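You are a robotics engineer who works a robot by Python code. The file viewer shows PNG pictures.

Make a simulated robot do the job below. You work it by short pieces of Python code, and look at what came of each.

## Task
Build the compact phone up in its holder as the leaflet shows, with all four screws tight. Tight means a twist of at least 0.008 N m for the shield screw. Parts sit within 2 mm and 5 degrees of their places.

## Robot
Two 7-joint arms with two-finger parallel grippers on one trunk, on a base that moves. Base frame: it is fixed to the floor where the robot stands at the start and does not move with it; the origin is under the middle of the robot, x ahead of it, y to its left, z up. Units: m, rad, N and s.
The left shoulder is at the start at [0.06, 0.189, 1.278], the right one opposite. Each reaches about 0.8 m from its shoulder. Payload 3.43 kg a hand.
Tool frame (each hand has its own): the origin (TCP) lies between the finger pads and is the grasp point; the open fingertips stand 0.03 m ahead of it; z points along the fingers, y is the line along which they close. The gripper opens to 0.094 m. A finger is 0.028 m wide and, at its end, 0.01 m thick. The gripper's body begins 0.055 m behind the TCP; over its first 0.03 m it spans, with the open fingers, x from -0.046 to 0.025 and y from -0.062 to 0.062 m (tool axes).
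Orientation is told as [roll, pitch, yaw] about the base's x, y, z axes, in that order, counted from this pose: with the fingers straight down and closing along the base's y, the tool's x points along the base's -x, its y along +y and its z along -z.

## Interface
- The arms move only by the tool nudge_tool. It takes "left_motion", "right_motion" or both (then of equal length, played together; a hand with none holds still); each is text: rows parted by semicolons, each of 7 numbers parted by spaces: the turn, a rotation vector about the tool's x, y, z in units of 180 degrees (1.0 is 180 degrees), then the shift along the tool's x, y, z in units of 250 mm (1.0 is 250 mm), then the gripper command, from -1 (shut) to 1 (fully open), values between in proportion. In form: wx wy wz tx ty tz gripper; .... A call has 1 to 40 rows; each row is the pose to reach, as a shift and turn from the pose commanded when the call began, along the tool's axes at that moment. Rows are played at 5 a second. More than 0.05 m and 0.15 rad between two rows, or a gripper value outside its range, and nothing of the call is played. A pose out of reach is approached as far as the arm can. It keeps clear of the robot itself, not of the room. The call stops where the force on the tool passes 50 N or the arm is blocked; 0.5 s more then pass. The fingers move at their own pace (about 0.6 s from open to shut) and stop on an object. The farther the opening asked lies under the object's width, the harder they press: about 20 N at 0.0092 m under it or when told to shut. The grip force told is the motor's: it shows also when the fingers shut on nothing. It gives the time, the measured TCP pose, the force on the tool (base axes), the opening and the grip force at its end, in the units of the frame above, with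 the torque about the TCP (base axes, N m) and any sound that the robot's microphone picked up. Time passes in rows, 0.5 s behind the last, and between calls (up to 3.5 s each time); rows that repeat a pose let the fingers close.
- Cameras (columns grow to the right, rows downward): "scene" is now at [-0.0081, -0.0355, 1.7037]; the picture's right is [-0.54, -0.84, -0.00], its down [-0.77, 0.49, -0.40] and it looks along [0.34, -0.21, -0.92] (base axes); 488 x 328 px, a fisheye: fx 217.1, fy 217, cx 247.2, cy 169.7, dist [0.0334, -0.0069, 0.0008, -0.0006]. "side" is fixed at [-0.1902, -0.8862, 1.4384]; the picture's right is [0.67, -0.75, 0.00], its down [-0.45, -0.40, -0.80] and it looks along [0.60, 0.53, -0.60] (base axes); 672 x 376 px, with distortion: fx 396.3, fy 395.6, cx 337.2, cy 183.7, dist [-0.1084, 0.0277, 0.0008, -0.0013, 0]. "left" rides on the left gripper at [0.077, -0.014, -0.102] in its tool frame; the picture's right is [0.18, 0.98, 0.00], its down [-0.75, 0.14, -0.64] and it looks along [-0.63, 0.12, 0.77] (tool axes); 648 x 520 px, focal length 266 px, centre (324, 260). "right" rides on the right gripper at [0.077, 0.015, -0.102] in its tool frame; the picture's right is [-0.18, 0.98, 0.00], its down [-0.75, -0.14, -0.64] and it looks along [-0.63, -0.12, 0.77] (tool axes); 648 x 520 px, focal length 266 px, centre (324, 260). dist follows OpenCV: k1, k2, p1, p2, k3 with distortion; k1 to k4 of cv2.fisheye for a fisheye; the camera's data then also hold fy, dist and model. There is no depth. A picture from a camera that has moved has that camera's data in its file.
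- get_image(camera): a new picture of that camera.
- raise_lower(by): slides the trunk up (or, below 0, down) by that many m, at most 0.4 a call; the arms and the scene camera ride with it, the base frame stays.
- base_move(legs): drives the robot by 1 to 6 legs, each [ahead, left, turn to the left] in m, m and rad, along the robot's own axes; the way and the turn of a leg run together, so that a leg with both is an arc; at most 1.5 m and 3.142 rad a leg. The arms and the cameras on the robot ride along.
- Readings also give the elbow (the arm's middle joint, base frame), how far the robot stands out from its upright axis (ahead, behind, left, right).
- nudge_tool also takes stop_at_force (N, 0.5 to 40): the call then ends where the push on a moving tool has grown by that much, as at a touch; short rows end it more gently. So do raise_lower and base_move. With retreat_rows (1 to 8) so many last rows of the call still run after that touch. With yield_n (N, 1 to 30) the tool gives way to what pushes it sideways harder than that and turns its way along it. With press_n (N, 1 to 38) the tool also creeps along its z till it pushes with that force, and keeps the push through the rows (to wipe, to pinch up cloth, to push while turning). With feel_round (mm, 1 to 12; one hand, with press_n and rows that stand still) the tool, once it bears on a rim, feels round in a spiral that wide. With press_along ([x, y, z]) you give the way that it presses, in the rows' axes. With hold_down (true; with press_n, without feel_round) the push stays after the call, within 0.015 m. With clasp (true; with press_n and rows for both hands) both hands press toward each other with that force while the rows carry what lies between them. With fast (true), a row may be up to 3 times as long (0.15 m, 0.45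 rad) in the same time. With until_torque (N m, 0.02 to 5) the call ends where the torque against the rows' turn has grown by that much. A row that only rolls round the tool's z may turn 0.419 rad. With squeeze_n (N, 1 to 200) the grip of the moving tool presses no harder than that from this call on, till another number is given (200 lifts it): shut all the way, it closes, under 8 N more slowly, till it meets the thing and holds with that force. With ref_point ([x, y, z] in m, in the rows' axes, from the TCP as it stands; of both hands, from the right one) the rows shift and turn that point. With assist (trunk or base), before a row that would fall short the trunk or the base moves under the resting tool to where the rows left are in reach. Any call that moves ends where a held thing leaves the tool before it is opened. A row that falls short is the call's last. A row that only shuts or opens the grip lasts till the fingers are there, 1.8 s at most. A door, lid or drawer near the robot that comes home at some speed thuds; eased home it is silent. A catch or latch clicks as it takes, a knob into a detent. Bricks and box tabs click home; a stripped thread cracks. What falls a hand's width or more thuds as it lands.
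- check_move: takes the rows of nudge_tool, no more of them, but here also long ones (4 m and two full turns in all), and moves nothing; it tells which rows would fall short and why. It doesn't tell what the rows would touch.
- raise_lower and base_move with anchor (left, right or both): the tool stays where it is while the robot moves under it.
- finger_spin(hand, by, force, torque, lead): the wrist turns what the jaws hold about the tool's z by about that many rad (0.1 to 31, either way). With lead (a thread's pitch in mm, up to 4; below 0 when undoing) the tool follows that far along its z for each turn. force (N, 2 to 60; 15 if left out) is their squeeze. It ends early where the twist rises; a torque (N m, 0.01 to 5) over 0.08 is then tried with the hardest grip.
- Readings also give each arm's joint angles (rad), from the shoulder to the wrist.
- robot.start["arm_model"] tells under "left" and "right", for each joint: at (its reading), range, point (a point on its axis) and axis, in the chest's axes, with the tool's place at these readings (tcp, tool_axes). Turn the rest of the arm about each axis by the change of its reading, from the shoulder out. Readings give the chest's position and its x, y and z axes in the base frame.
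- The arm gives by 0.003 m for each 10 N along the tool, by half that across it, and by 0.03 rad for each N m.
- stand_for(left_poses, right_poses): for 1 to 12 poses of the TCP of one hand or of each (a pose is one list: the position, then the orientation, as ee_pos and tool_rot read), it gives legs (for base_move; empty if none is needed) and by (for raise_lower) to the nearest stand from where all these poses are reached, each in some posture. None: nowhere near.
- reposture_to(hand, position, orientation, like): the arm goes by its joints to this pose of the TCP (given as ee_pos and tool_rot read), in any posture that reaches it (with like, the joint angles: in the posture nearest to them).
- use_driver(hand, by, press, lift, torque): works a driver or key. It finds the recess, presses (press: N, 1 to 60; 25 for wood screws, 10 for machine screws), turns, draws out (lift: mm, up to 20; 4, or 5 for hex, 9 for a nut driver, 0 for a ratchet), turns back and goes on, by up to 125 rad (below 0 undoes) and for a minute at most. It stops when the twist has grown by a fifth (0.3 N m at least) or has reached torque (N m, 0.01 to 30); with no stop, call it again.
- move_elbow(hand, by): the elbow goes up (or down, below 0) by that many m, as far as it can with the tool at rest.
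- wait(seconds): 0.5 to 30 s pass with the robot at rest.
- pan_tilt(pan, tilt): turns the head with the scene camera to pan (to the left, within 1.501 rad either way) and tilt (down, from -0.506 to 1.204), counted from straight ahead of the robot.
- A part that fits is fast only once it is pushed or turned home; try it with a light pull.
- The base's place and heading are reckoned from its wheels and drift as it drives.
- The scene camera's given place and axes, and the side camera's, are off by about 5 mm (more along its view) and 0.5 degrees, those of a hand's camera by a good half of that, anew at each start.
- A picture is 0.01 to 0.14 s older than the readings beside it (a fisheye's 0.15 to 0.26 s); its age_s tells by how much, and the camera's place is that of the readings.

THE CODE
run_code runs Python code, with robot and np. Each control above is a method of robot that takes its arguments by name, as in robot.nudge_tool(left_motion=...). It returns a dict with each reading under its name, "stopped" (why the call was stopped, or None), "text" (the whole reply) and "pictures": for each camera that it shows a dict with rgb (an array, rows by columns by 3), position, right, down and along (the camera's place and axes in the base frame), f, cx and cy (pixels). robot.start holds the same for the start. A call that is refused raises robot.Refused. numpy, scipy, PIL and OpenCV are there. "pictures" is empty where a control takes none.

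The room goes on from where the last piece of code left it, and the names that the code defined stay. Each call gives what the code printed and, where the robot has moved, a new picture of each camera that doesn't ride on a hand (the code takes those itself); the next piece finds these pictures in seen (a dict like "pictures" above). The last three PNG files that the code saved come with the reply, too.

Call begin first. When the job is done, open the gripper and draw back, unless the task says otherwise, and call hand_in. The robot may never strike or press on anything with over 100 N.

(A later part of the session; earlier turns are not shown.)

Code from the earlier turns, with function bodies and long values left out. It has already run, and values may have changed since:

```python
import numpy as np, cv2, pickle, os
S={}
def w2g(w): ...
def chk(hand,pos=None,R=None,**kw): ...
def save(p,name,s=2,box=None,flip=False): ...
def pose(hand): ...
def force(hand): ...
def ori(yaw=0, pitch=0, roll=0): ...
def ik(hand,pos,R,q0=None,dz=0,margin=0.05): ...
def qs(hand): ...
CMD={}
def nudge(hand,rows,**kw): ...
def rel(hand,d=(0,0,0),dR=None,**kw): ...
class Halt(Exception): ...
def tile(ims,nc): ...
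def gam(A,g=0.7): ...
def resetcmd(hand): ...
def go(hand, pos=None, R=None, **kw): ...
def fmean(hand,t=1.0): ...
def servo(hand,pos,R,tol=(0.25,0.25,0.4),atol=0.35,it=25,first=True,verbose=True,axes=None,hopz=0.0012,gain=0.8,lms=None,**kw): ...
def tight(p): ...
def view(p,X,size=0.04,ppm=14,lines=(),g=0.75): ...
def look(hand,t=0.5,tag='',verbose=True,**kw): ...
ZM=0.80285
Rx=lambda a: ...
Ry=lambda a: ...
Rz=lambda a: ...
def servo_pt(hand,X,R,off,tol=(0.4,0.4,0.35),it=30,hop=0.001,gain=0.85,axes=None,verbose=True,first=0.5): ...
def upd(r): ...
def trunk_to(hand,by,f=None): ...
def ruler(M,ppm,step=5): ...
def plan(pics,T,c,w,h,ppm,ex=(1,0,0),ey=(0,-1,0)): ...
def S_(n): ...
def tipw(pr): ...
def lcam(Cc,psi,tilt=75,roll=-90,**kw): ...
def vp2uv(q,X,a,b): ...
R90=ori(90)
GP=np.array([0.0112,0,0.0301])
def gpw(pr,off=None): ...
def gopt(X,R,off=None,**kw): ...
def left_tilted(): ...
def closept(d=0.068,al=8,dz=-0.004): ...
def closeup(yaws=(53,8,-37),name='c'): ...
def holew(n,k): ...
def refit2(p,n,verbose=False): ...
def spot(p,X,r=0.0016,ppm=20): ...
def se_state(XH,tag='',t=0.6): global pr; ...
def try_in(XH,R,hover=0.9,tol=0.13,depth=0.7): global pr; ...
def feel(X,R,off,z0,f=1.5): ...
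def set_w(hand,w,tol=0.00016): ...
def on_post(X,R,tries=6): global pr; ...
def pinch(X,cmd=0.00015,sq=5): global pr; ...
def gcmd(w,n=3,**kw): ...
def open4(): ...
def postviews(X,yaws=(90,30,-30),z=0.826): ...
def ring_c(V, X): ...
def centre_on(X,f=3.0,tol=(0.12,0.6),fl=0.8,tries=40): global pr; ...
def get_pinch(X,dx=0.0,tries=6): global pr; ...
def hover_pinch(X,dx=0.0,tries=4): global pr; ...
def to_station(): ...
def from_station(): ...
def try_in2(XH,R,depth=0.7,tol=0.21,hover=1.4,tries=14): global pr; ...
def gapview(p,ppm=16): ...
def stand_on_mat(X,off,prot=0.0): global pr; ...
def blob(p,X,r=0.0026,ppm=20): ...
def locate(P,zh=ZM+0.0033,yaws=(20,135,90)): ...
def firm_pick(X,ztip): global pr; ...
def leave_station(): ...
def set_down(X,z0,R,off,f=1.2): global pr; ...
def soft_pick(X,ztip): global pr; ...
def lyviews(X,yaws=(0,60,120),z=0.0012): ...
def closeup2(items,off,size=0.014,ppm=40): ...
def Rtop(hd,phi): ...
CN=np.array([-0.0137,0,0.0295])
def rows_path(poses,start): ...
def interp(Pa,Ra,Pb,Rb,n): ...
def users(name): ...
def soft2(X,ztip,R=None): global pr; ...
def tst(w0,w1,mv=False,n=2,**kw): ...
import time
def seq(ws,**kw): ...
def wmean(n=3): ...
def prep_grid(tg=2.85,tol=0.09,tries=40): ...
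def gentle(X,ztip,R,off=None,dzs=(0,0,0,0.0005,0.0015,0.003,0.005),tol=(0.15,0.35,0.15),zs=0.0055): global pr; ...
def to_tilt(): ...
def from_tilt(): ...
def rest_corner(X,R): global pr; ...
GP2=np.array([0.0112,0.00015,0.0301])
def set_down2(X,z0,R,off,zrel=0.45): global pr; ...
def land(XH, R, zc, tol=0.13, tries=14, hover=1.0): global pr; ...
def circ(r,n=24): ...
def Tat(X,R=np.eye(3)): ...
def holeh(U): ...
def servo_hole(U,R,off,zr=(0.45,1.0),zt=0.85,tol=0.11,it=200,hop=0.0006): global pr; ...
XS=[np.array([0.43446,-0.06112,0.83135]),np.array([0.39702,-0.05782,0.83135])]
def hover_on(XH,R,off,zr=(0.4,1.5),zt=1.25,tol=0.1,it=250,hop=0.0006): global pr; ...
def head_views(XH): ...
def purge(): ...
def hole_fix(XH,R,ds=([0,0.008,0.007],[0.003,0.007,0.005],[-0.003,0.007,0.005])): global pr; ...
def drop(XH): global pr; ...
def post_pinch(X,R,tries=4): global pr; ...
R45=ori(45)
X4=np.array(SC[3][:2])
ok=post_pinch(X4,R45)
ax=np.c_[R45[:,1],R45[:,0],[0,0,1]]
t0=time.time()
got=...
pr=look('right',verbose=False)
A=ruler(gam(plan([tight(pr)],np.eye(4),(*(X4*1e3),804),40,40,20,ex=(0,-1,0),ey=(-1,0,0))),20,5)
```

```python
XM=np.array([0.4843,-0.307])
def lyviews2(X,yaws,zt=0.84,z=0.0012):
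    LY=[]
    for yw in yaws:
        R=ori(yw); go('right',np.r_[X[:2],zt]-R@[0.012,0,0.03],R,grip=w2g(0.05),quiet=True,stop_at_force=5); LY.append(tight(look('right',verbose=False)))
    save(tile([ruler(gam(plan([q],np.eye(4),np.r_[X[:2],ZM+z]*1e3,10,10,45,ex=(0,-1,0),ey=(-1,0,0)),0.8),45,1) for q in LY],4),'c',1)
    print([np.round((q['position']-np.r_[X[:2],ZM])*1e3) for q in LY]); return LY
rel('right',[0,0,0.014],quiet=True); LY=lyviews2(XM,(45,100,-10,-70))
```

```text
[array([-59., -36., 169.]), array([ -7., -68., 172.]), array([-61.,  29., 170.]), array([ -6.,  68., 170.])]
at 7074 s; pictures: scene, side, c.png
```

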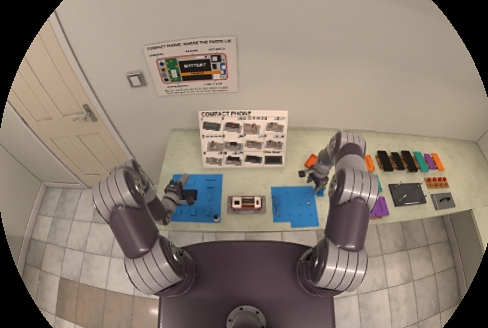

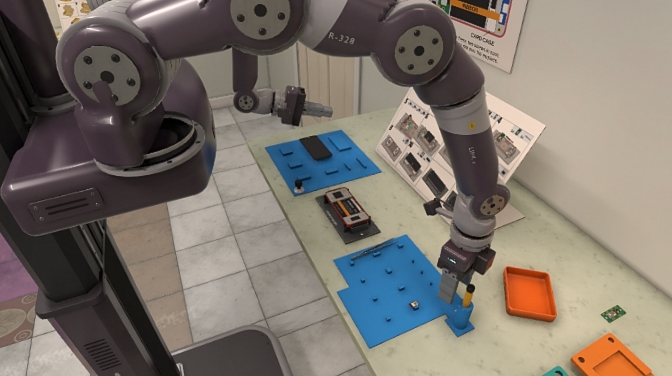

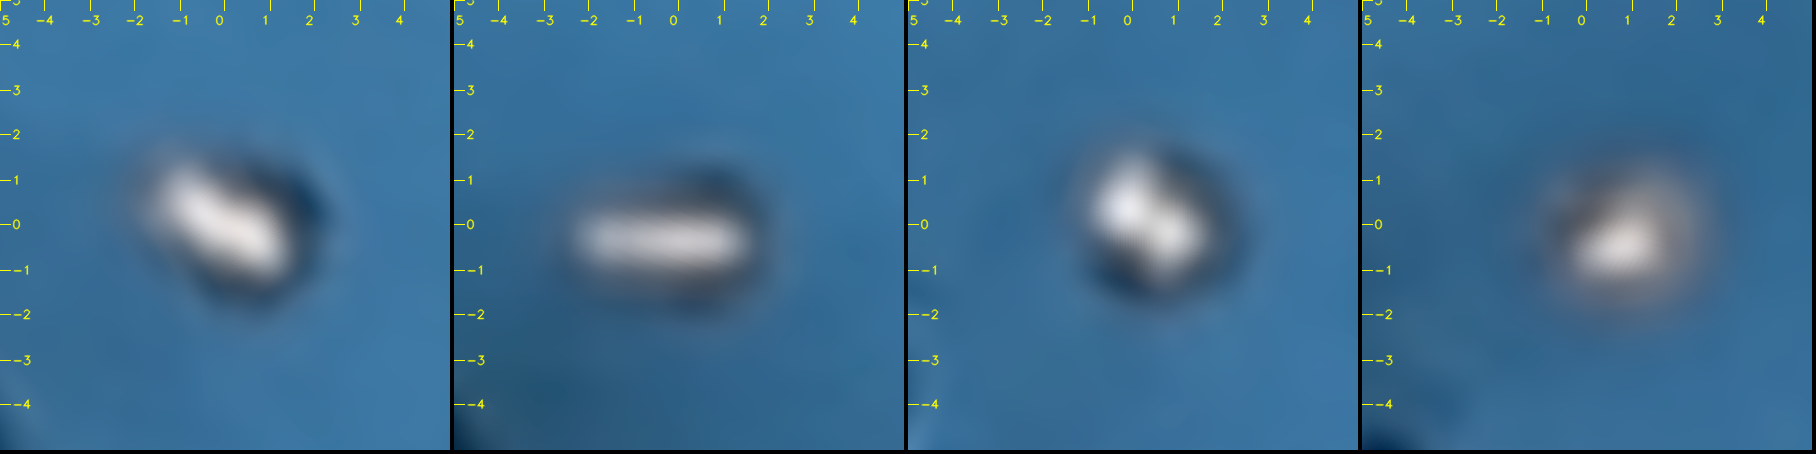

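```python
print(S['chest position'])
XH=XS[0]-[0.0003,0,0]
for dz in(0,0.06):
  for phi in(69,74):
    for hd in(10,0,-10,-20,-30):
        R=Rtop(hd,phi); P=XH+[0,0,0.002]-R@np.array([-0.015,0,0.0295]); best=[]
        for q3 in(0.5,0.9,1.35):
            q,e1,e2=ik('right',P,R,q0=[-0.7,1.6-0.55*q3,q3,1.4,0.8,-1.4,-2.9],dz=dz,margin=0.0); best.append((np.round(q[[0,2,4,5,6]],2).tolist(),round(e1+e2,1)))
        print(dz,phi,hd,best)
```

```text
[-0.0228, -0.2503, 1.3034]
0 69 10 [([-0.49, 0.53, 0.29, -1.65, -3.0], np.float64(0.0)), ([-0.49, 0.53, 0.29, -1.65, -3.0], np.float64(0.0)), ([-0.49, 0.53, 0.29, -1.65, -3.0], np.float64(0.0))]
0 69 0 [([-0.66, 0.61, 0.61, -1.52, -2.91], np.float64(0.0)), ([-0.66, 0.86, 0.61, -1.46, -2.95], np.float64(0.0)), ([-0.66, 1.09, 0.62, -1.4, -2.99], np.float64(0.0))]
0 69 -10 [([-0.78, 0.56, 0.88, -1.39, -2.89], np.float64(0.0)), ([-0.78, 0.8, 0.89, -1.35, -2.94], np.float64(0.0)), ([-0.78, 1.03, 0.91, -1.31, -3.0], np.float64(0.0))]
0 69 -20 [([-0.85, 0.49, 1.13, -1.29, -2.94], np.float64(0.0)), ([-0.85, 0.72, 1.15, -1.26, -3.0], np.float64(0.0)), ([-0.85, 0.74, 1.15, -1.26, -3.0], np.float64(0.0))]
0 69 -30 [([-0.88, 0.13, 1.36, -1.23, -3.0], np.float64(0.0)), ([-0.88, 0.13, 1.36, -1.23, -3.0], np.float64(0.0)), ([-0.88, 0.13, 1.36, -1.23, -3.0], np.float64(0.0))]
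0 74 10 [([-0.5, 0.61, 0.32, -1.71, -3.0], np.float64(0.0)), ([-0.5, 0.61, 0.32, -1.71, -3.0], np.float64(0.0)), ([-0.5, 0.61, 0.32, -1.71, -3.0], np.float64(0.0))]
0 74 0 [([-0.68, 0.6, 0.65, -1.59, -2.9], np.float64(0.0)), ([-0.68, 0.84, 0.65, -1.54, -2.94], np.float64(0.0)), ([-0.68, 1.06, 0.65, -1.48, -2.99], np.float64(0.0))]
0 74 -10 [([-0.81, 0.55, 0.93, -1.46, -2.89], np.float64(0.0)), ([-0.81, 0.78, 0.94, -1.43, -2.94], np.float64(0.0)), ([-0.81, 0.99, 0.95, -1.39, -3.0], np.float64(0.0))]
0 74 -20 [([-0.88, 0.47, 1.18, -1.36, -2.96], np.float64(0.0)), ([-0.88, 0.67, 1.19, -1.34, -3.0], np.float64(0.0)), ([-0.88, 0.67, 1.19, -1.34, -3.0], np.float64(0.0))]
0 74 -30 [([-0.91, -0.21, 1.39, -1.31, -3.0], np.float64(0.5)), ([-0.91, -0.21, 1.39, -1.31, -3.0], np.float64(0.5)), ([-0.91, -0.21, 1.39, -1.31, -3.0], np.float64(0.5))]
0.06 69 10 [([-0.49, -0.21, 0.3, -1.63, -3.0], np.float64(0.7)), ([-0.49, -0.21, 0.3, -1.63, -3.0], np.float64(0.7)), ([-0.49, -0.21, 0.3, -1.63, -3.0], np.float64(0.7))]
0.06 69 0 [([-0.66, 0.51, 0.61, -1.45, -2.96], np.float64(0.0)), ([-0.66, 0.72, 0.62, -1.41, -2.99], np.float64(0.0)), ([-0.66, 0.8, 0.62, -1.39, -3.0], np.float64(0.0))]
0.06 69 -10 [([-0.78, 0.45, 0.89, -1.34, -2.95], np.float64(0.0)), ([-0.78, 0.66, 0.9, -1.31, -2.99], np.float64(0.0)), ([-0.78, 0.69, 0.91, -1.3, -3.0], np.float64(0.0))]
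0.06 69 -20 [([-0.85, 0.28, 1.15, -1.26, -3.0], np.float64(0.0)), ([-0.85, 0.28, 1.15, -1.26, -3.0], np.float64(0.0)), ([-0.85, 0.28, 1.15, -1.26, -3.0], np.float64(0.0))]
0.06 69 -30 [([-0.88, -0.21, 1.33, -1.22, -3.0], np.float64(6.9)), ([-0.88, -0.21, 1.33, -1.22, -3.0], np.float64(6.9)), ([-0.88, -0.21, 1.33, -1.22, -3.0], np.float64(6.9))]
0.06 74 10 [([-0.51, -0.21, 0.32, -1.69, -3.0], np.float64(0.6)), ([-0.51, -0.21, 0.32, -1.69, -3.0], np.float64(0.6)), ([-0.51, -0.21, 0.32, -1.69, -3.0], np.float64(0.6))]
0.06 74 0 [([-0.68, 0.48, 0.65, -1.52, -2.96], np.float64(0.0)), ([-0.68, 0.68, 0.65, -1.48, -2.99], np.float64(0.0)), ([-0.68, 0.72, 0.65, -1.47, -3.0], np.float64(0.0))]
0.06 74 -10 [([-0.81, 0.42, 0.94, -1.41, -2.97], np.float64(0.0)), ([-0.81, 0.58, 0.95, -1.39, -3.0], np.float64(0.0)), ([-0.81, 0.58, 0.95, -1.39, -3.0], np.float64(0.0))]
0.06 74 -20 [([-0.88, -0.02, 1.19, -1.34, -3.0], np.float64(0.0)), ([-0.88, -0.02, 1.19, -1.34, -3.0], np.float64(0.0)), ([-0.88, -0.02, 1.19, -1.34, -3.0], np.float64(0.0))]
0.06 74 -30 [([-0.9, -0.21, 1.35, -1.29, -3.0], np.float64(10.8)), ([-0.9, -0.21, 1.35, -1.29, -3.0], np.float64(10.8)), ([-0.9, -0.21, 1.35, -1.29, -3.0], np.float64(10.8))]
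at 7074 s; pictures: none, as the robot has not moved
```

```python
gopt((0.44,-0.25,0.88),ori(0),step=0.015,quiet=True)
r=robot.raise_lower(by=-0.14,anchor='both'); upd(r); print(r['stopped'],S['chest position'])
for h_ in('left','right'): resetcmd(h_)
pr=look('right',verbose=False)
XM=np.array([0.48405,-0.30775]); RM=ori(108); OM=np.array([-0.0108,0.0003,0.0301])
gopt((0.46,-0.27,0.87),RM,off=OM,step=0.015,grip=w2g(0.02),quiet=True); pr=look('right',verbose=False)
gopt(np.r_[XM,0.86],RM,off=OM,step=0.008,quiet=True); pr=look('right',verbose=False)
gopt(np.r_[XM,0.822],RM,off=OM,step=0.004,quiet=True,stop_at_force=2); pr=look('right',verbose=False); print(force('right'))
save(pr['rgb'],'b',1.3)
```

```text
>> right hand out of reach, approached as far as the arm can: row 1
None [-0.0228, -0.25, 1.3034]
[0.1434 0.1716 0.8   ]
at 7089 s; pictures: scene, side, b.png
```

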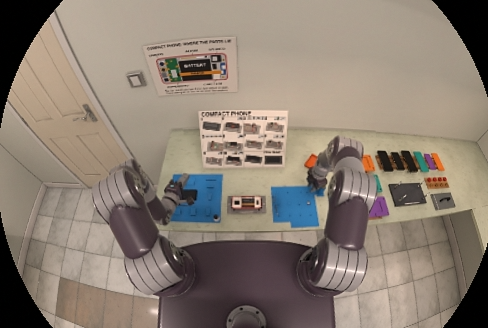

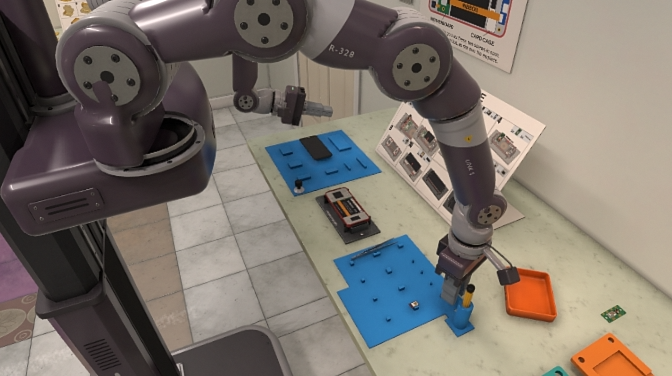

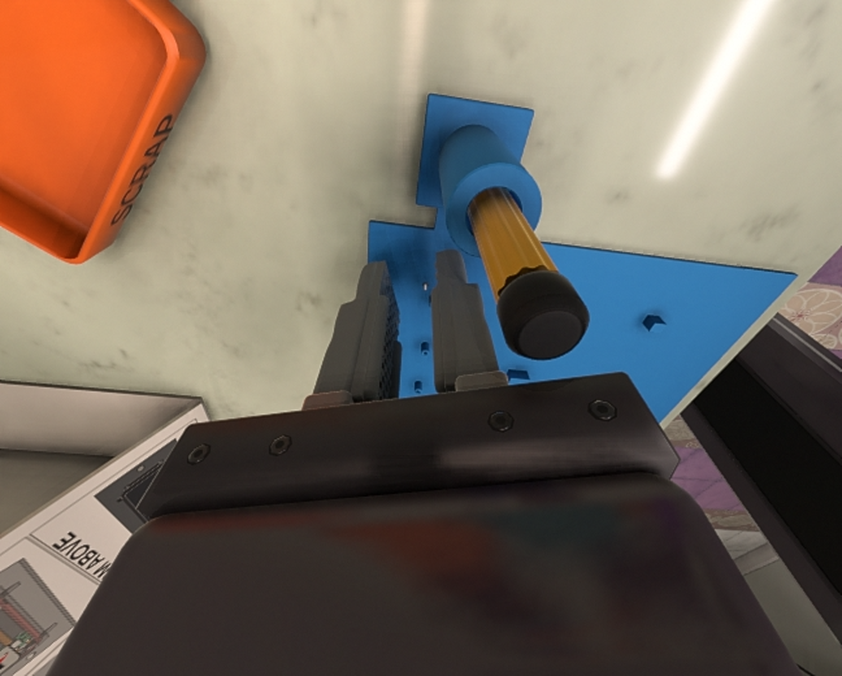

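```python
t0=time.time()
gopt(np.r_[XM,0.812],RM,off=OM,step=0.002,quiet=True,stop_at_force=2); print(fmean('right',0.6)); pr=look('right',0,verbose=False)
ok=gentle(XM,ZM+0.0002,RM,off=OM,dzs=(0,0,0,0.0005,0.0015,0.003,0.006,0.01),tol=(0.2,0.5,0.17),zs=0.006); print(ok,time.time()-t0,gpw(pr,OM))
```

```text
[0.0362 0.0921 0.26  ]
  servo_pt it 6 ok err [-0.09  0.09  0.15] F [-1.2 -0.1  3.1]
  w0 0.0097 w 0.003 gf 0.5 None
False 41.56339502334595 [ 0.4838 -0.3085  0.8125]
at 7106 s; pictures: scene, side, b.png
```

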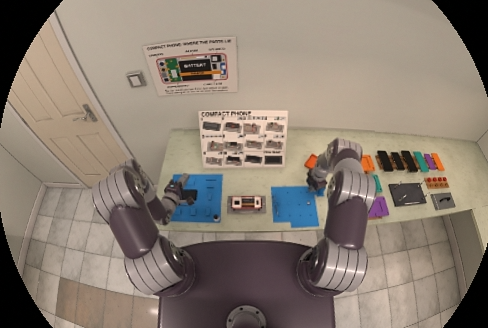

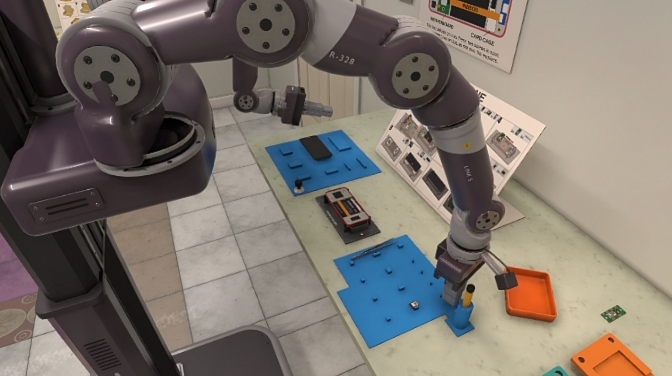

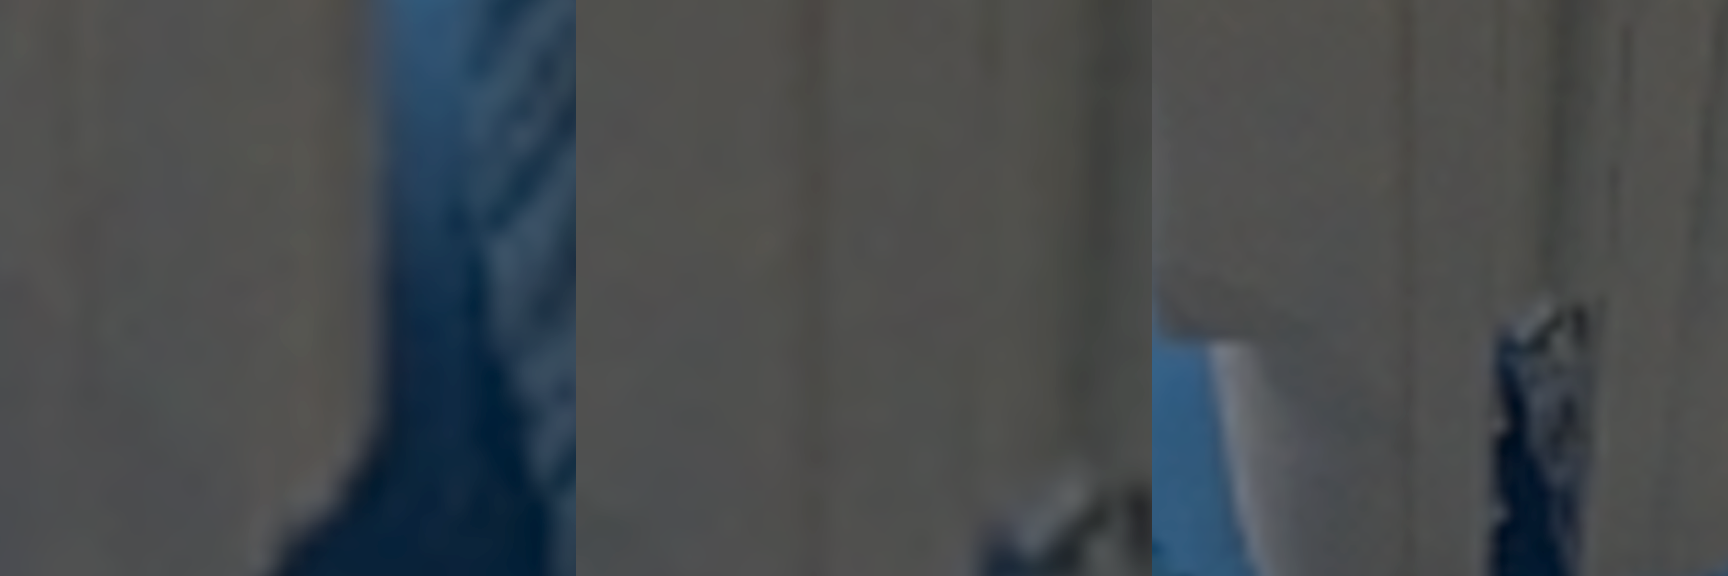

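```python
g=[]
for k in range(4): upd(robot.wait(seconds=0.5)); g.append((S['right_gripper_width'],S['right_gripper_force']))
print(g)
rel('right',[0,0,0.006],quiet=True,step=0.002); rel('right',[-0.03,0.012,0],quiet=True,step=0.004); pr=look('right',verbose=False); print(S['right_gripper_width'],S['right_gripper_force'])
save(ruler(gam(plan([tight(pr)],np.eye(4),(*(XM*1e3),804),40,40,18,ex=(0,-1,0),ey=(-1,0,0))),18,5),'b',1)
```

```text
[(0.003, 0.3), (0.003, 0.6), (0.003, 0.4), (0.003, 1.0)]
0.003 0.3
at 7112 s; pictures: scene, side, b.png
```

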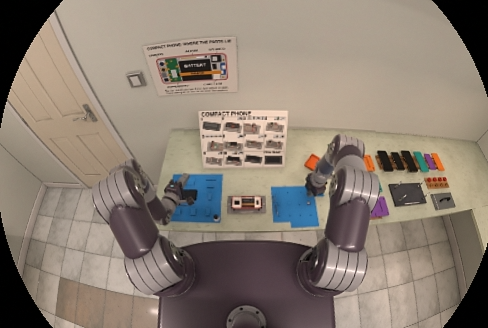

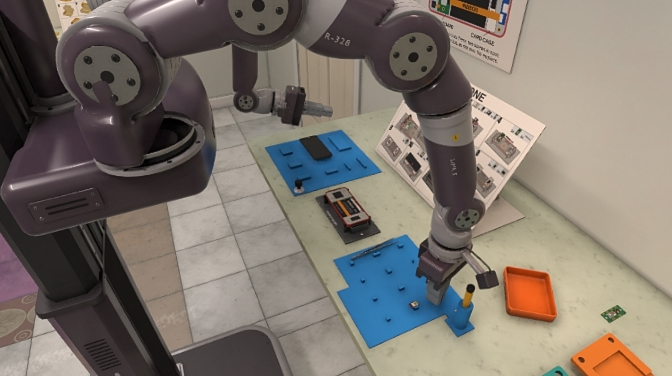

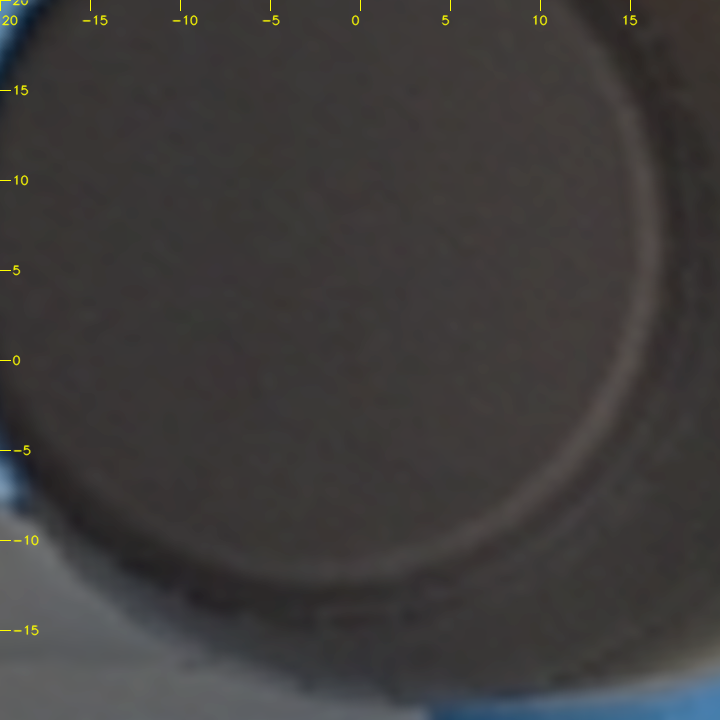

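```python
XO=np.array([0.449,-0.25])
gopt(np.r_[XO,0.8185],R90,off=OM,step=0.004,astep=0.04,quiet=True); pr=look('right',verbose=False); print(S['right_gripper_width'],S['right_gripper_force'])
save(ruler(gam(plan([tight(pr)],np.eye(4),(465,-295,804),70,70,11,ex=(0,-1,0),ey=(-1,0,0))),11,5),'b',1)
for ph in(45,55):
    R=Rx(-ph)@R90; print(np.round(R@[0,0,1],2),np.round(R@[-1,0,0],2),chk('right',np.r_[XO,ZM+0.002]-R@CN,R))
```

```text
0.003 0.7
[ 0.   -0.71 -0.71] [ 0.    0.71 -0.71] every row is in reach
[ 0.   -0.82 -0.57] [ 0.    0.57 -0.82] right hand would fall short: row 9 (row 9: joint 6 at its end (1 is at the shoulder); short by 0.004 m and 0.087 rad; another posture of the arm reaches the last pose; with assist the robot looks for a place from which the rows are in reach)
at 7115 s; pictures: scene, side, b.png
```

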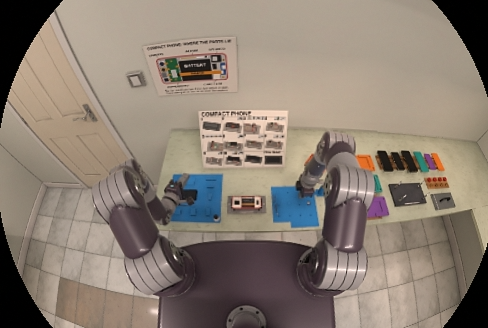

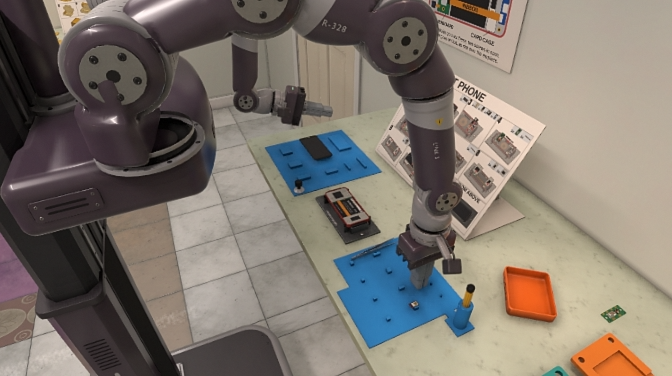

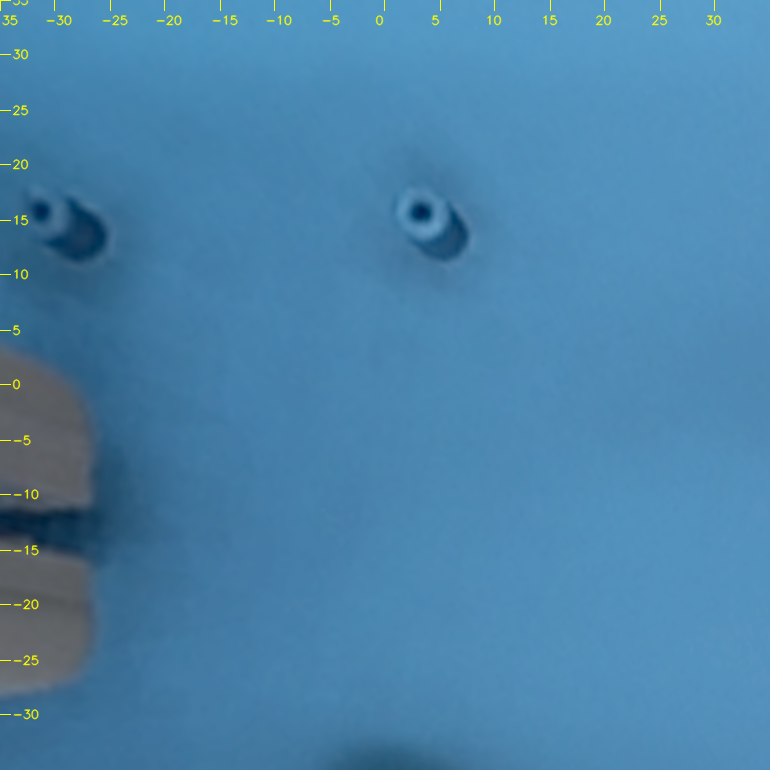

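```python
XO=np.array([0.4465,-0.245]); RL=Rz(108-180)@Ry(-56)@ori(180); print(np.round(RL@[0,0,1],2),chk('right',np.r_[XO,ZM+0.002]-RL@CN,RL))
gopt(np.r_[XO,ZM+0.016],ori(108),off=CN,step=0.004,astep=0.05,quiet=True)
gopt(np.r_[XO,ZM+0.016],RL,off=CN,step=0.004,astep=0.05,quiet=True); pr=look('right',verbose=False); print(qs('right'),S['right_gripper_width'],S['right_gripper_force'],gpw(pr,CN))
gopt(np.r_[XO,ZM+0.004],RL,off=CN,step=0.002,quiet=True,stop_at_force=2); pr=look('right',verbose=False)
for k in range(5):
    z=(gpw(pr,CN)[2]-ZM)*1e3; trunk_to('right',-(0.5 if z<1.6 else z-1.0)/1e3); F=fmean('right',0.6); pr=look('right',0,verbose=False); z=(gpw(pr,CN)[2]-ZM)*1e3; print('  down',round(z,2),np.round(F,1),S['right_gripper_width'])
    if F[2]>0.9 or z<1.2: break
nudge('right',[np.r_[np.zeros(6),w2g(0.012)]]); trunk_to('right',0.012); gcmd(0.04,2); pr=look('right',verbose=False)
save(view(pr,np.r_[XO,ZM+0.001],0.03,20),'b',1)
```

```text
[ 0.26 -0.79 -0.56] every row is in reach
[-0.349  1.581  0.105  1.445 -1.529  0.96  -0.005] 0.003 0.7 [ 0.4452 -0.2423  0.8202]
  down 1.07 [-0.2  0.3  0.2] 0.003
at 7129 s; pictures: scene, side, b.png
```

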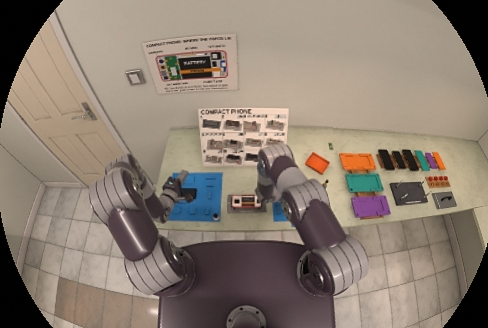

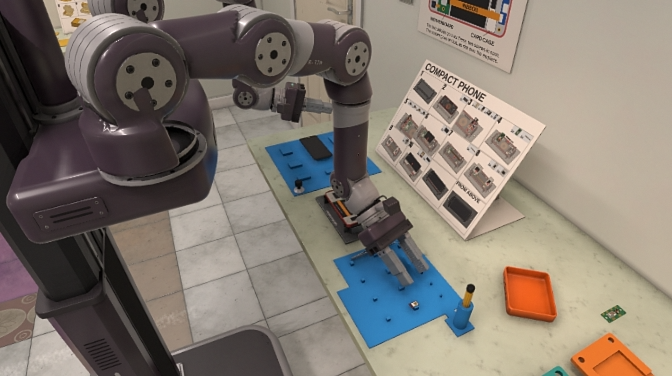

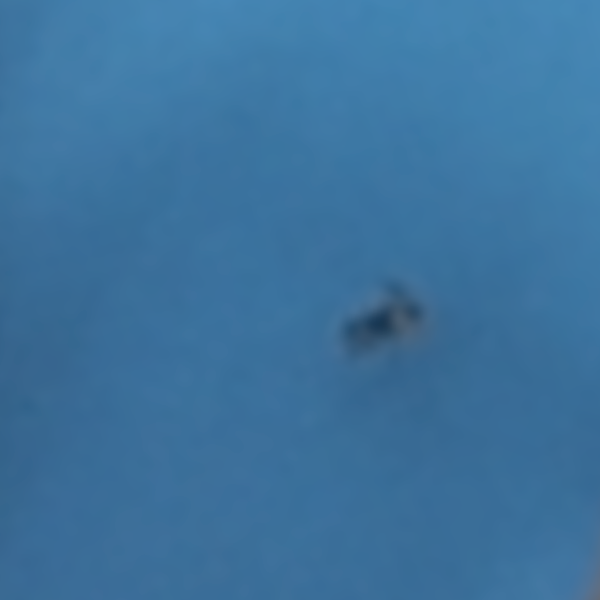

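```python
rel('right',[0,0,0.03],quiet=True,step=0.01); gopt((0.45,-0.24,0.90),ori(90),step=0.015,quiet=True)
print(qs('left'),pose('left')[0],S['chest position'])
gopt((0.46,-0.24,1.0),ori(90),step=0.02,quiet=True)
pl=lcam((0.38,0.22,1.10),-15,tilt=75,step=0.03)
r=trunk_to('right',-0.14); print(r['stopped'],S['chest position'],pose('left')[0],pose('right')[0])
pl=lcam((0.36,0.22,0.98),-15,tilt=75,step=0.03); pr=look('right',verbose=False)
XL=np.array([0.447,-0.249]); LY=lyviews2(XL,(108,40,170),zt=0.822)
```

```text
[ 0.541  0.965  1.019  1.306 -0.78  -1.414  1.466] [0.4719 0.2709 0.9575] [-0.0218, -0.25, 1.2899]
  localize: weak fix [0.55 0.55 0.55]
None [-0.0239, -0.2488, 1.1506] [0.4941 0.2665 0.922 ] [ 0.4599 -0.2292  0.8909]
  localize: weak fix [0.41 0.16 0.32]
[array([  4., -68., 151.]), array([-62., -29., 153.]), array([ 61., -25., 153.])]
at 7153 s; pictures: scene, side, c.png
```

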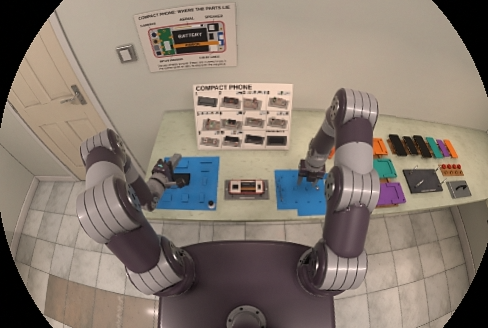

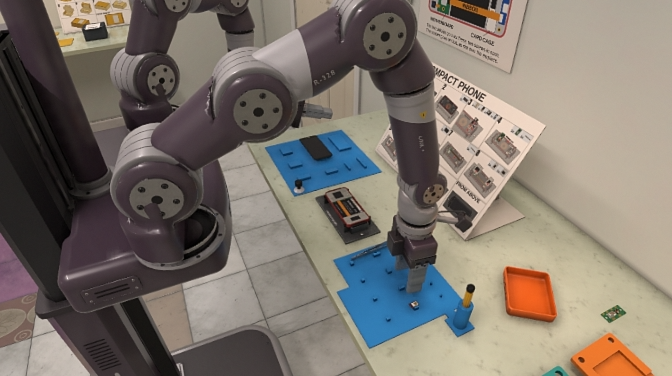

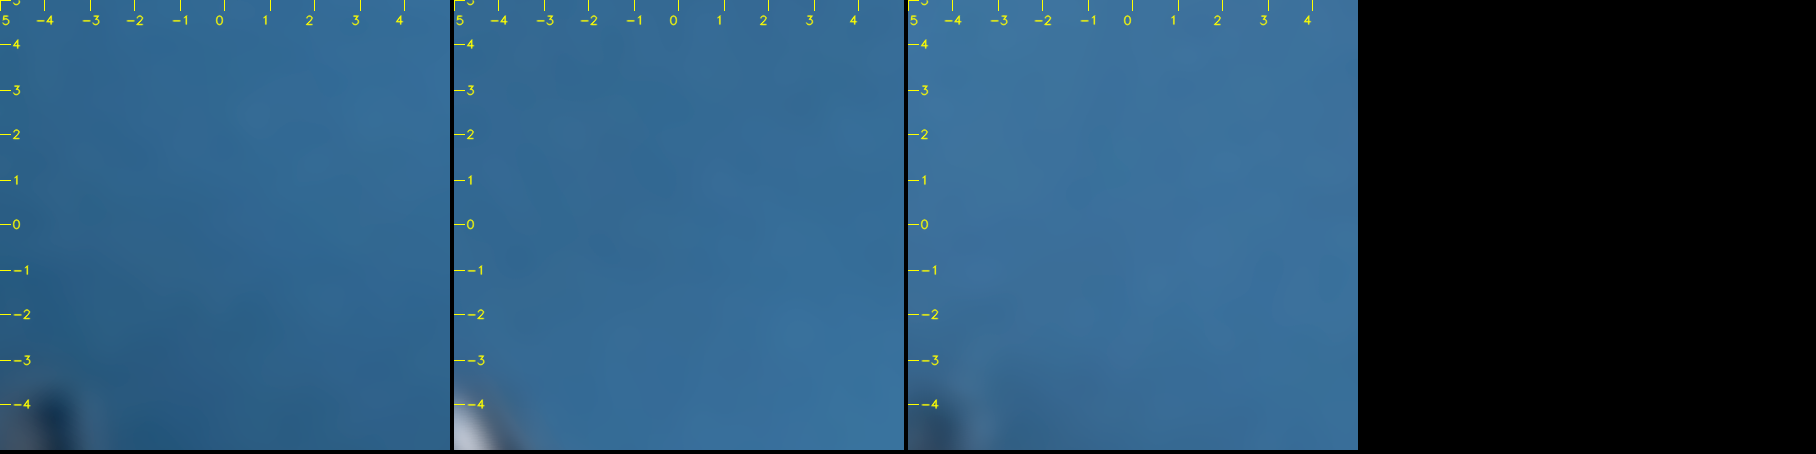

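```python
XL=np.array([0.4415,-0.2435])
save(tile([ruler(gam(plan([q],np.eye(4),np.r_[XL,ZM+0.0012]*1e3,10,10,50,ex=(0,-1,0),ey=(-1,0,0)),0.7),50,1) for q in LY],3),'c',1)
```

```text
at 7153 s; pictures: c.png
```

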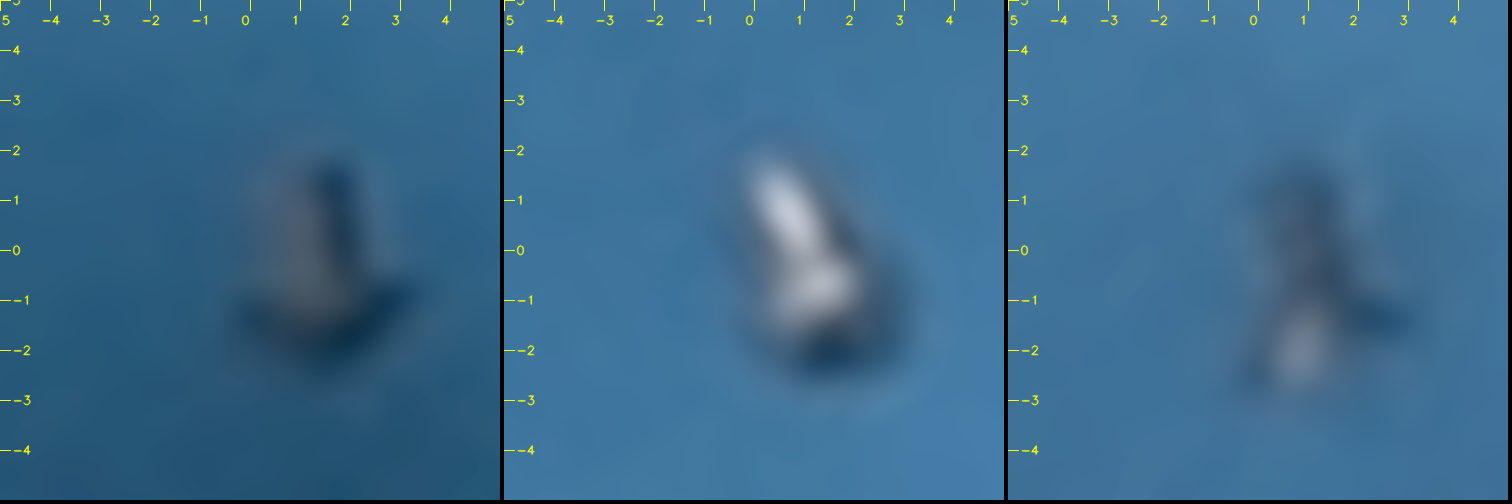

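```python
t0=time.time(); R15=ori(15); XLh=np.array([0.44003,-0.24503]); GPc=np.array([0.0105,0.0003,0.0301])
gopt(np.r_[XLh,0.83],ori(90),quiet=True)
ok=gentle(XLh,ZM+0.00045,R15,off=GPc,dzs=(0,0,0,0.0005,0.0015,0.003),tol=(0.2,0.8,0.2),zs=0.006); print(ok,time.time()-t0)
if S['right_gripper_width']>0.0026:
    XN=np.array([0.457,-0.243])
    gopt(np.r_[XN,ZM+0.003],R15,off=GPc,step=0.003,quiet=True); pr=look('right',verbose=False)
    for k in range(5):
        z=(gpw(pr,GPc)[2]-ZM)*1e3; trunk_to('right',-(0.4 if z<1.2 else z-0.6)/1e3); F=fmean('right',0.6); pr=look('right',0,verbose=False); z=(gpw(pr,GPc)[2]-ZM)*1e3; print('  down',round(z,2),np.round(F,1),S['right_gripper_width'])
        if F[2]>0.9 or z<0.8: break
    XL=gpw(pr,GPc)[:2]+[0.0013,0.0003]
    nudge('right',[np.r_[np.zeros(6),w2g(0.010)]]); trunk_to('right',0.008); rel('right',[0,0,0.008],quiet=True); pr=look('right',0,verbose=False)
    LY=lyviews2(XL,(15,-40,80),zt=0.822); print(XL)
```

```text
servo_pt it 2 ok err [ 0.34 -0.08 -0.15] F [-0.4 -0.9  1.1]
  w0 0.01 w 0.0035 gf 0.1 None
False 57.0567102432251
  down 2.28 [-6.6 -3.5  5.7] 0.0033
[array([-67.,  -1., 152.]), array([-39.,  55., 151.]), array([-30., -62., 153.])]
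[ 0.4544 -0.2431]
at 7195 s; pictures: scene, side, b.png, c.png
```

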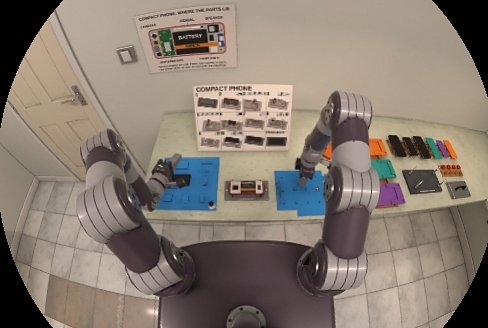

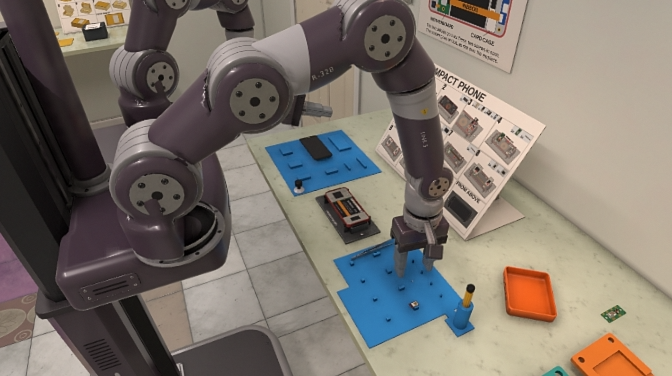

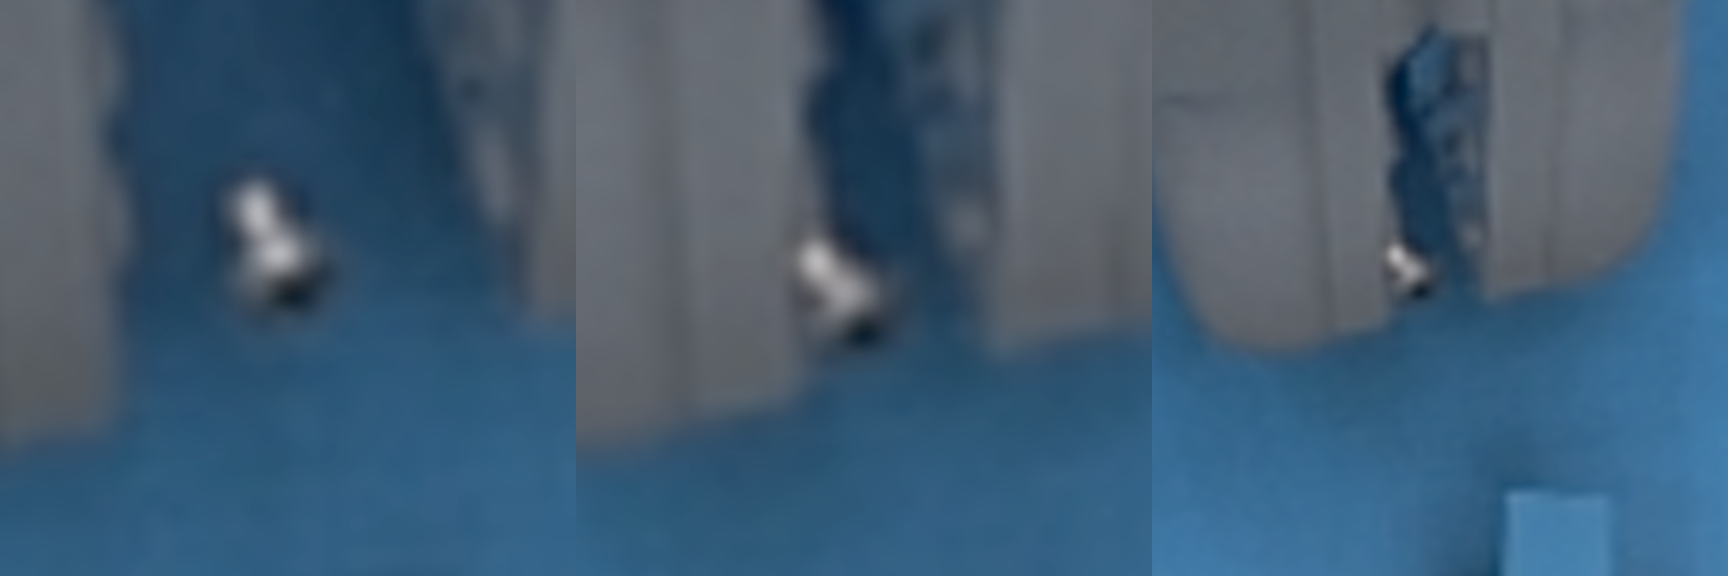

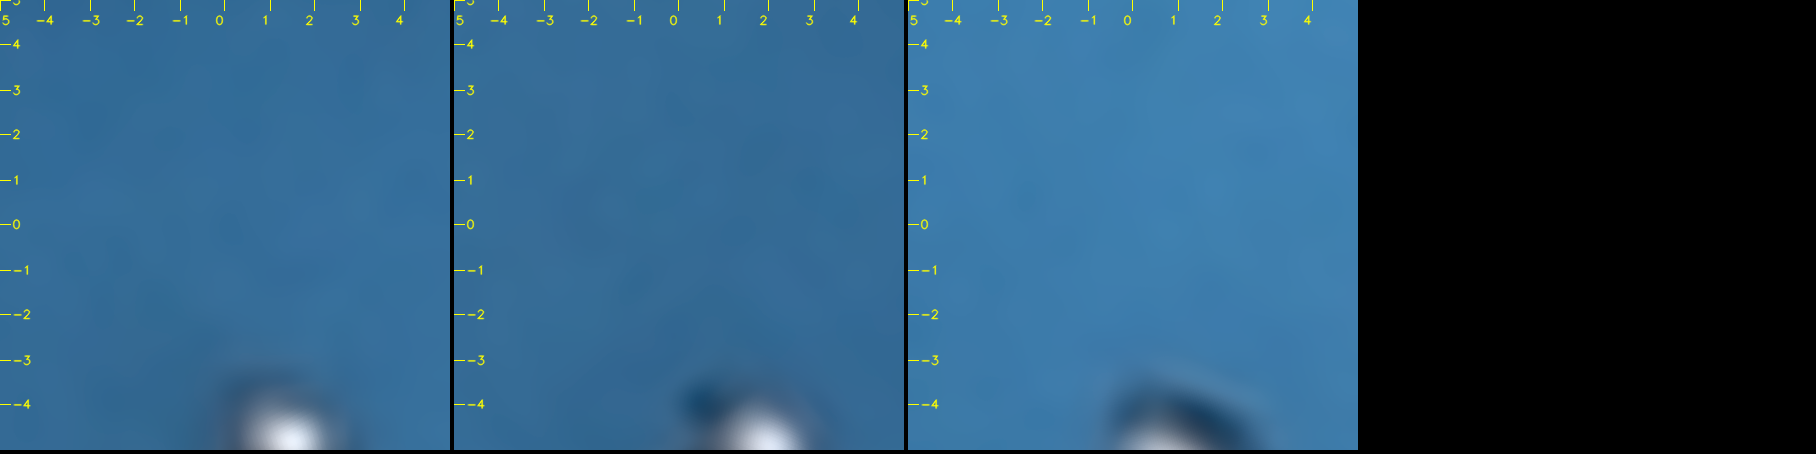

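```python
XL=np.array([0.449,-0.2445])
save(tile([ruler(gam(plan([q],np.eye(4),np.r_[XL,ZM+0.0012]*1e3,10,10,50,ex=(0,-1,0),ey=(-1,0,0)),0.7),50,1) for q in LY],3),'c',1)
print([np.round((q['position']-np.r_[XL,ZM])*1e3) for q in LY])
```

```text
[array([-62.,   1., 152.]), array([-34.,  57., 151.]), array([-24., -60., 153.])]
at 7195 s; pictures: c.png
```

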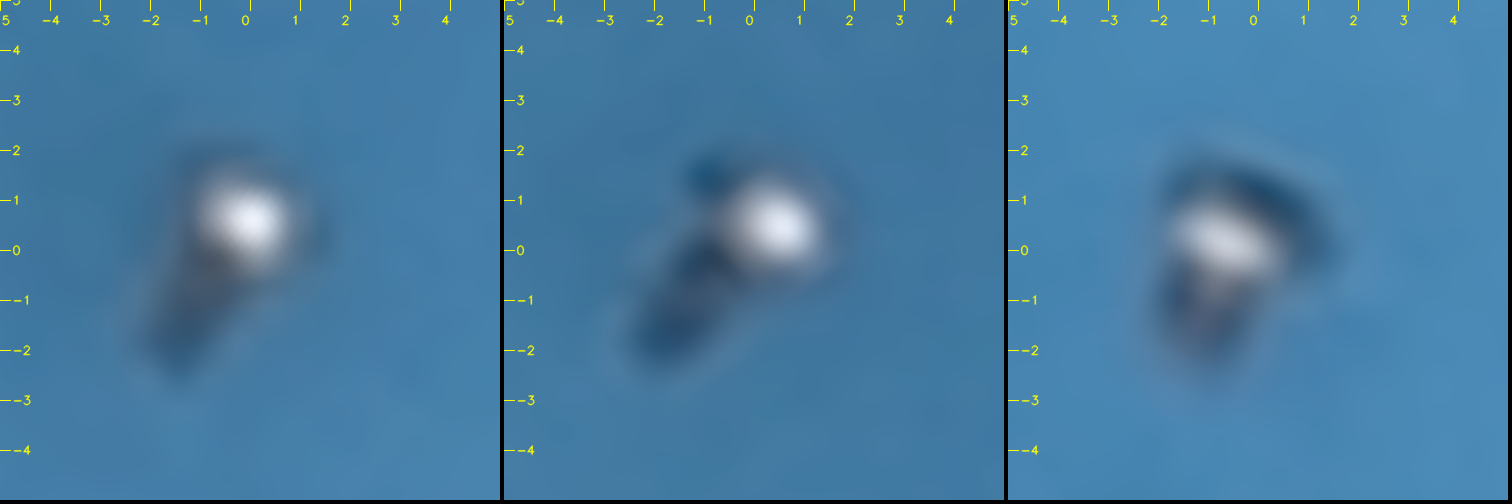

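```python
def gentle(X,ztip,R,off=None,dzs=(0,0,0,0.0005,0.0015,0.003,0.005),tol=(0.15,0.35,0.15),zs=0.0055,wc=0.0023):
    global pr
    off=GP if off is None else off
    gopt(np.r_[X[:2],ztip+0.014],R,off=off,grip=w2g(0.02),quiet=True); seq([0],squeeze_n=200); w=seq([10]); pr=look('right',0,verbose=False)
    if abs(w-10)>0.5: raise Halt('opening %s'%w)
    pr=servo('right',np.r_[X[:2],ztip+zs]-R@off,R,tol=(0.6,0.6,0.6),atol=0.3,verbose=False,step=0.004)
    gopt(np.r_[X[:2],ztip+0.0012],R,off=off,step=0.001,quiet=True)
    ax=np.c_[R[:,1],R[:,0],[0,0,1]]
    pr=servo_pt('right',np.r_[X[:2],ztip],R,off,tol=tol,it=100,hop=0.0008,axes=ax)
    e=ax.T@(gpw(pr,off)-np.r_[X[:2],ztip])*1e3; w0=S['right_gripper_width']
    if (np.abs(e)>np.array(tol)+0.02).any() or abs(w0-0.010)>0.0005: raise Halt('not placed')
    A=view(pr,gpw(pr,off),0.016,36); c,Rc=CMD['right']
    r=nudge('right',[np.r_[0,0,0,Rc.T@[0,0,dz]/0.25,w2g(wc)] for dz in dzs]); pr=look('right',verbose=False)
    print('  w0',w0,'w',S['right_gripper_width'],'gf',S['right_gripper_force'],r['stopped'],'z',gpw(pr,off)[2])
    save(np.hstack([A,view(pr,gpw(pr,off),0.016,36),view(pr,np.r_[X[:2],ztip],0.032,18)]),'b',1); return 0.0025<S['right_gripper_width']<0.0034 and S['right_gripper_force']>0.8
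t0=time.time(); XLh=np.array([0.4497,-0.24443]); OL=np.array([-0.0119,0.0003,0.0301])
gopt(np.r_[XLh,0.825],ori(152),off=OL,quiet=True); pr=look('right',0,verbose=False)
ok=gentle(XLh,ZM+0.0006,ori(152),off=OL,dzs=(0.0003,0.0003,0.0003,0.0008,0.002,0.004,0.007,0.011),tol=(0.2,0.3,0.17),zs=0.006); print(ok,time.time()-t0)
```

```text
servo_pt it 64 ok err [-0.18  0.07 -0.16] F [-1.3 -0.2 -0.2]
  w0 0.0101 w 0.0028 gf 2.1 None z 0.813743708047524
True 149.25316214561462
at 7247 s; pictures: scene, side, b.png
```

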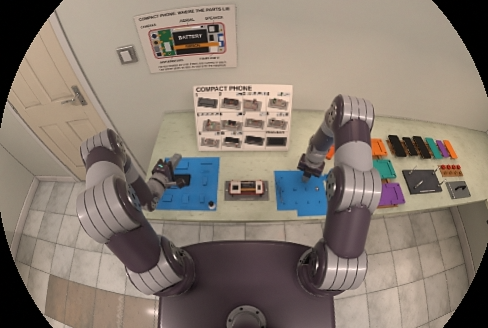

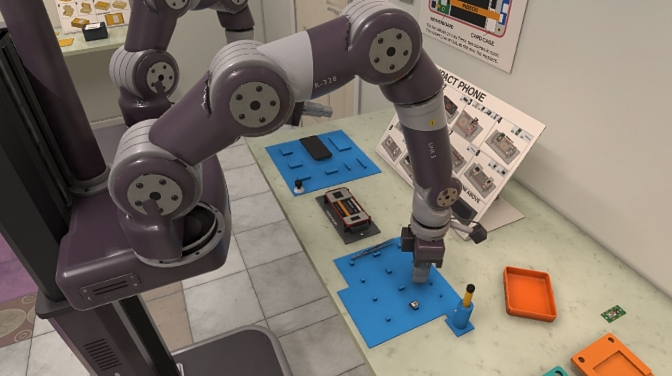

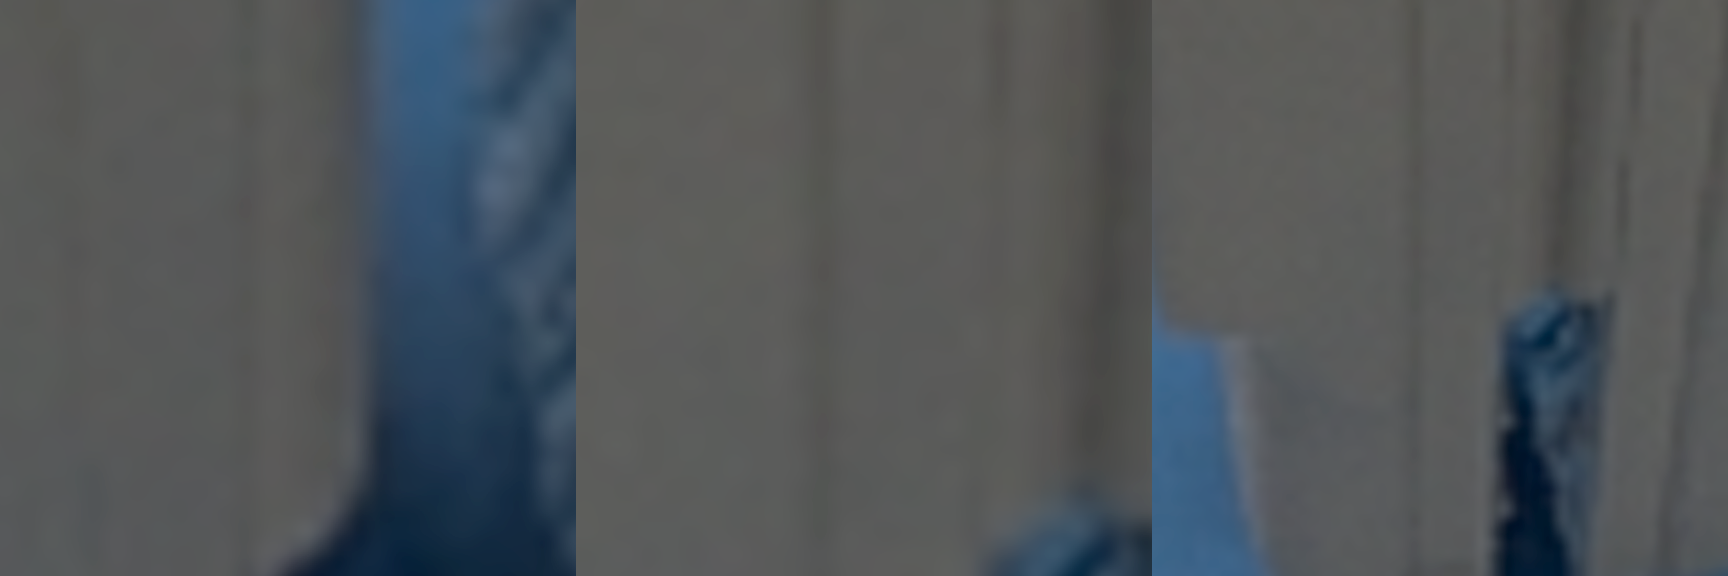

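```python
rel('right',[0,0,0.012],quiet=True,step=0.004)
to_station(); OFFH=np.array([-0.012,0,0.0301])
CU=closeup2([(53,0.003),(53,0.022),(98,0.01),(143,0.003),(143,0.022)],OFFH,size=0.012,ppm=48)
```

```text
0.0028 2.0
at 7274 s; pictures: scene, side, c.png
```

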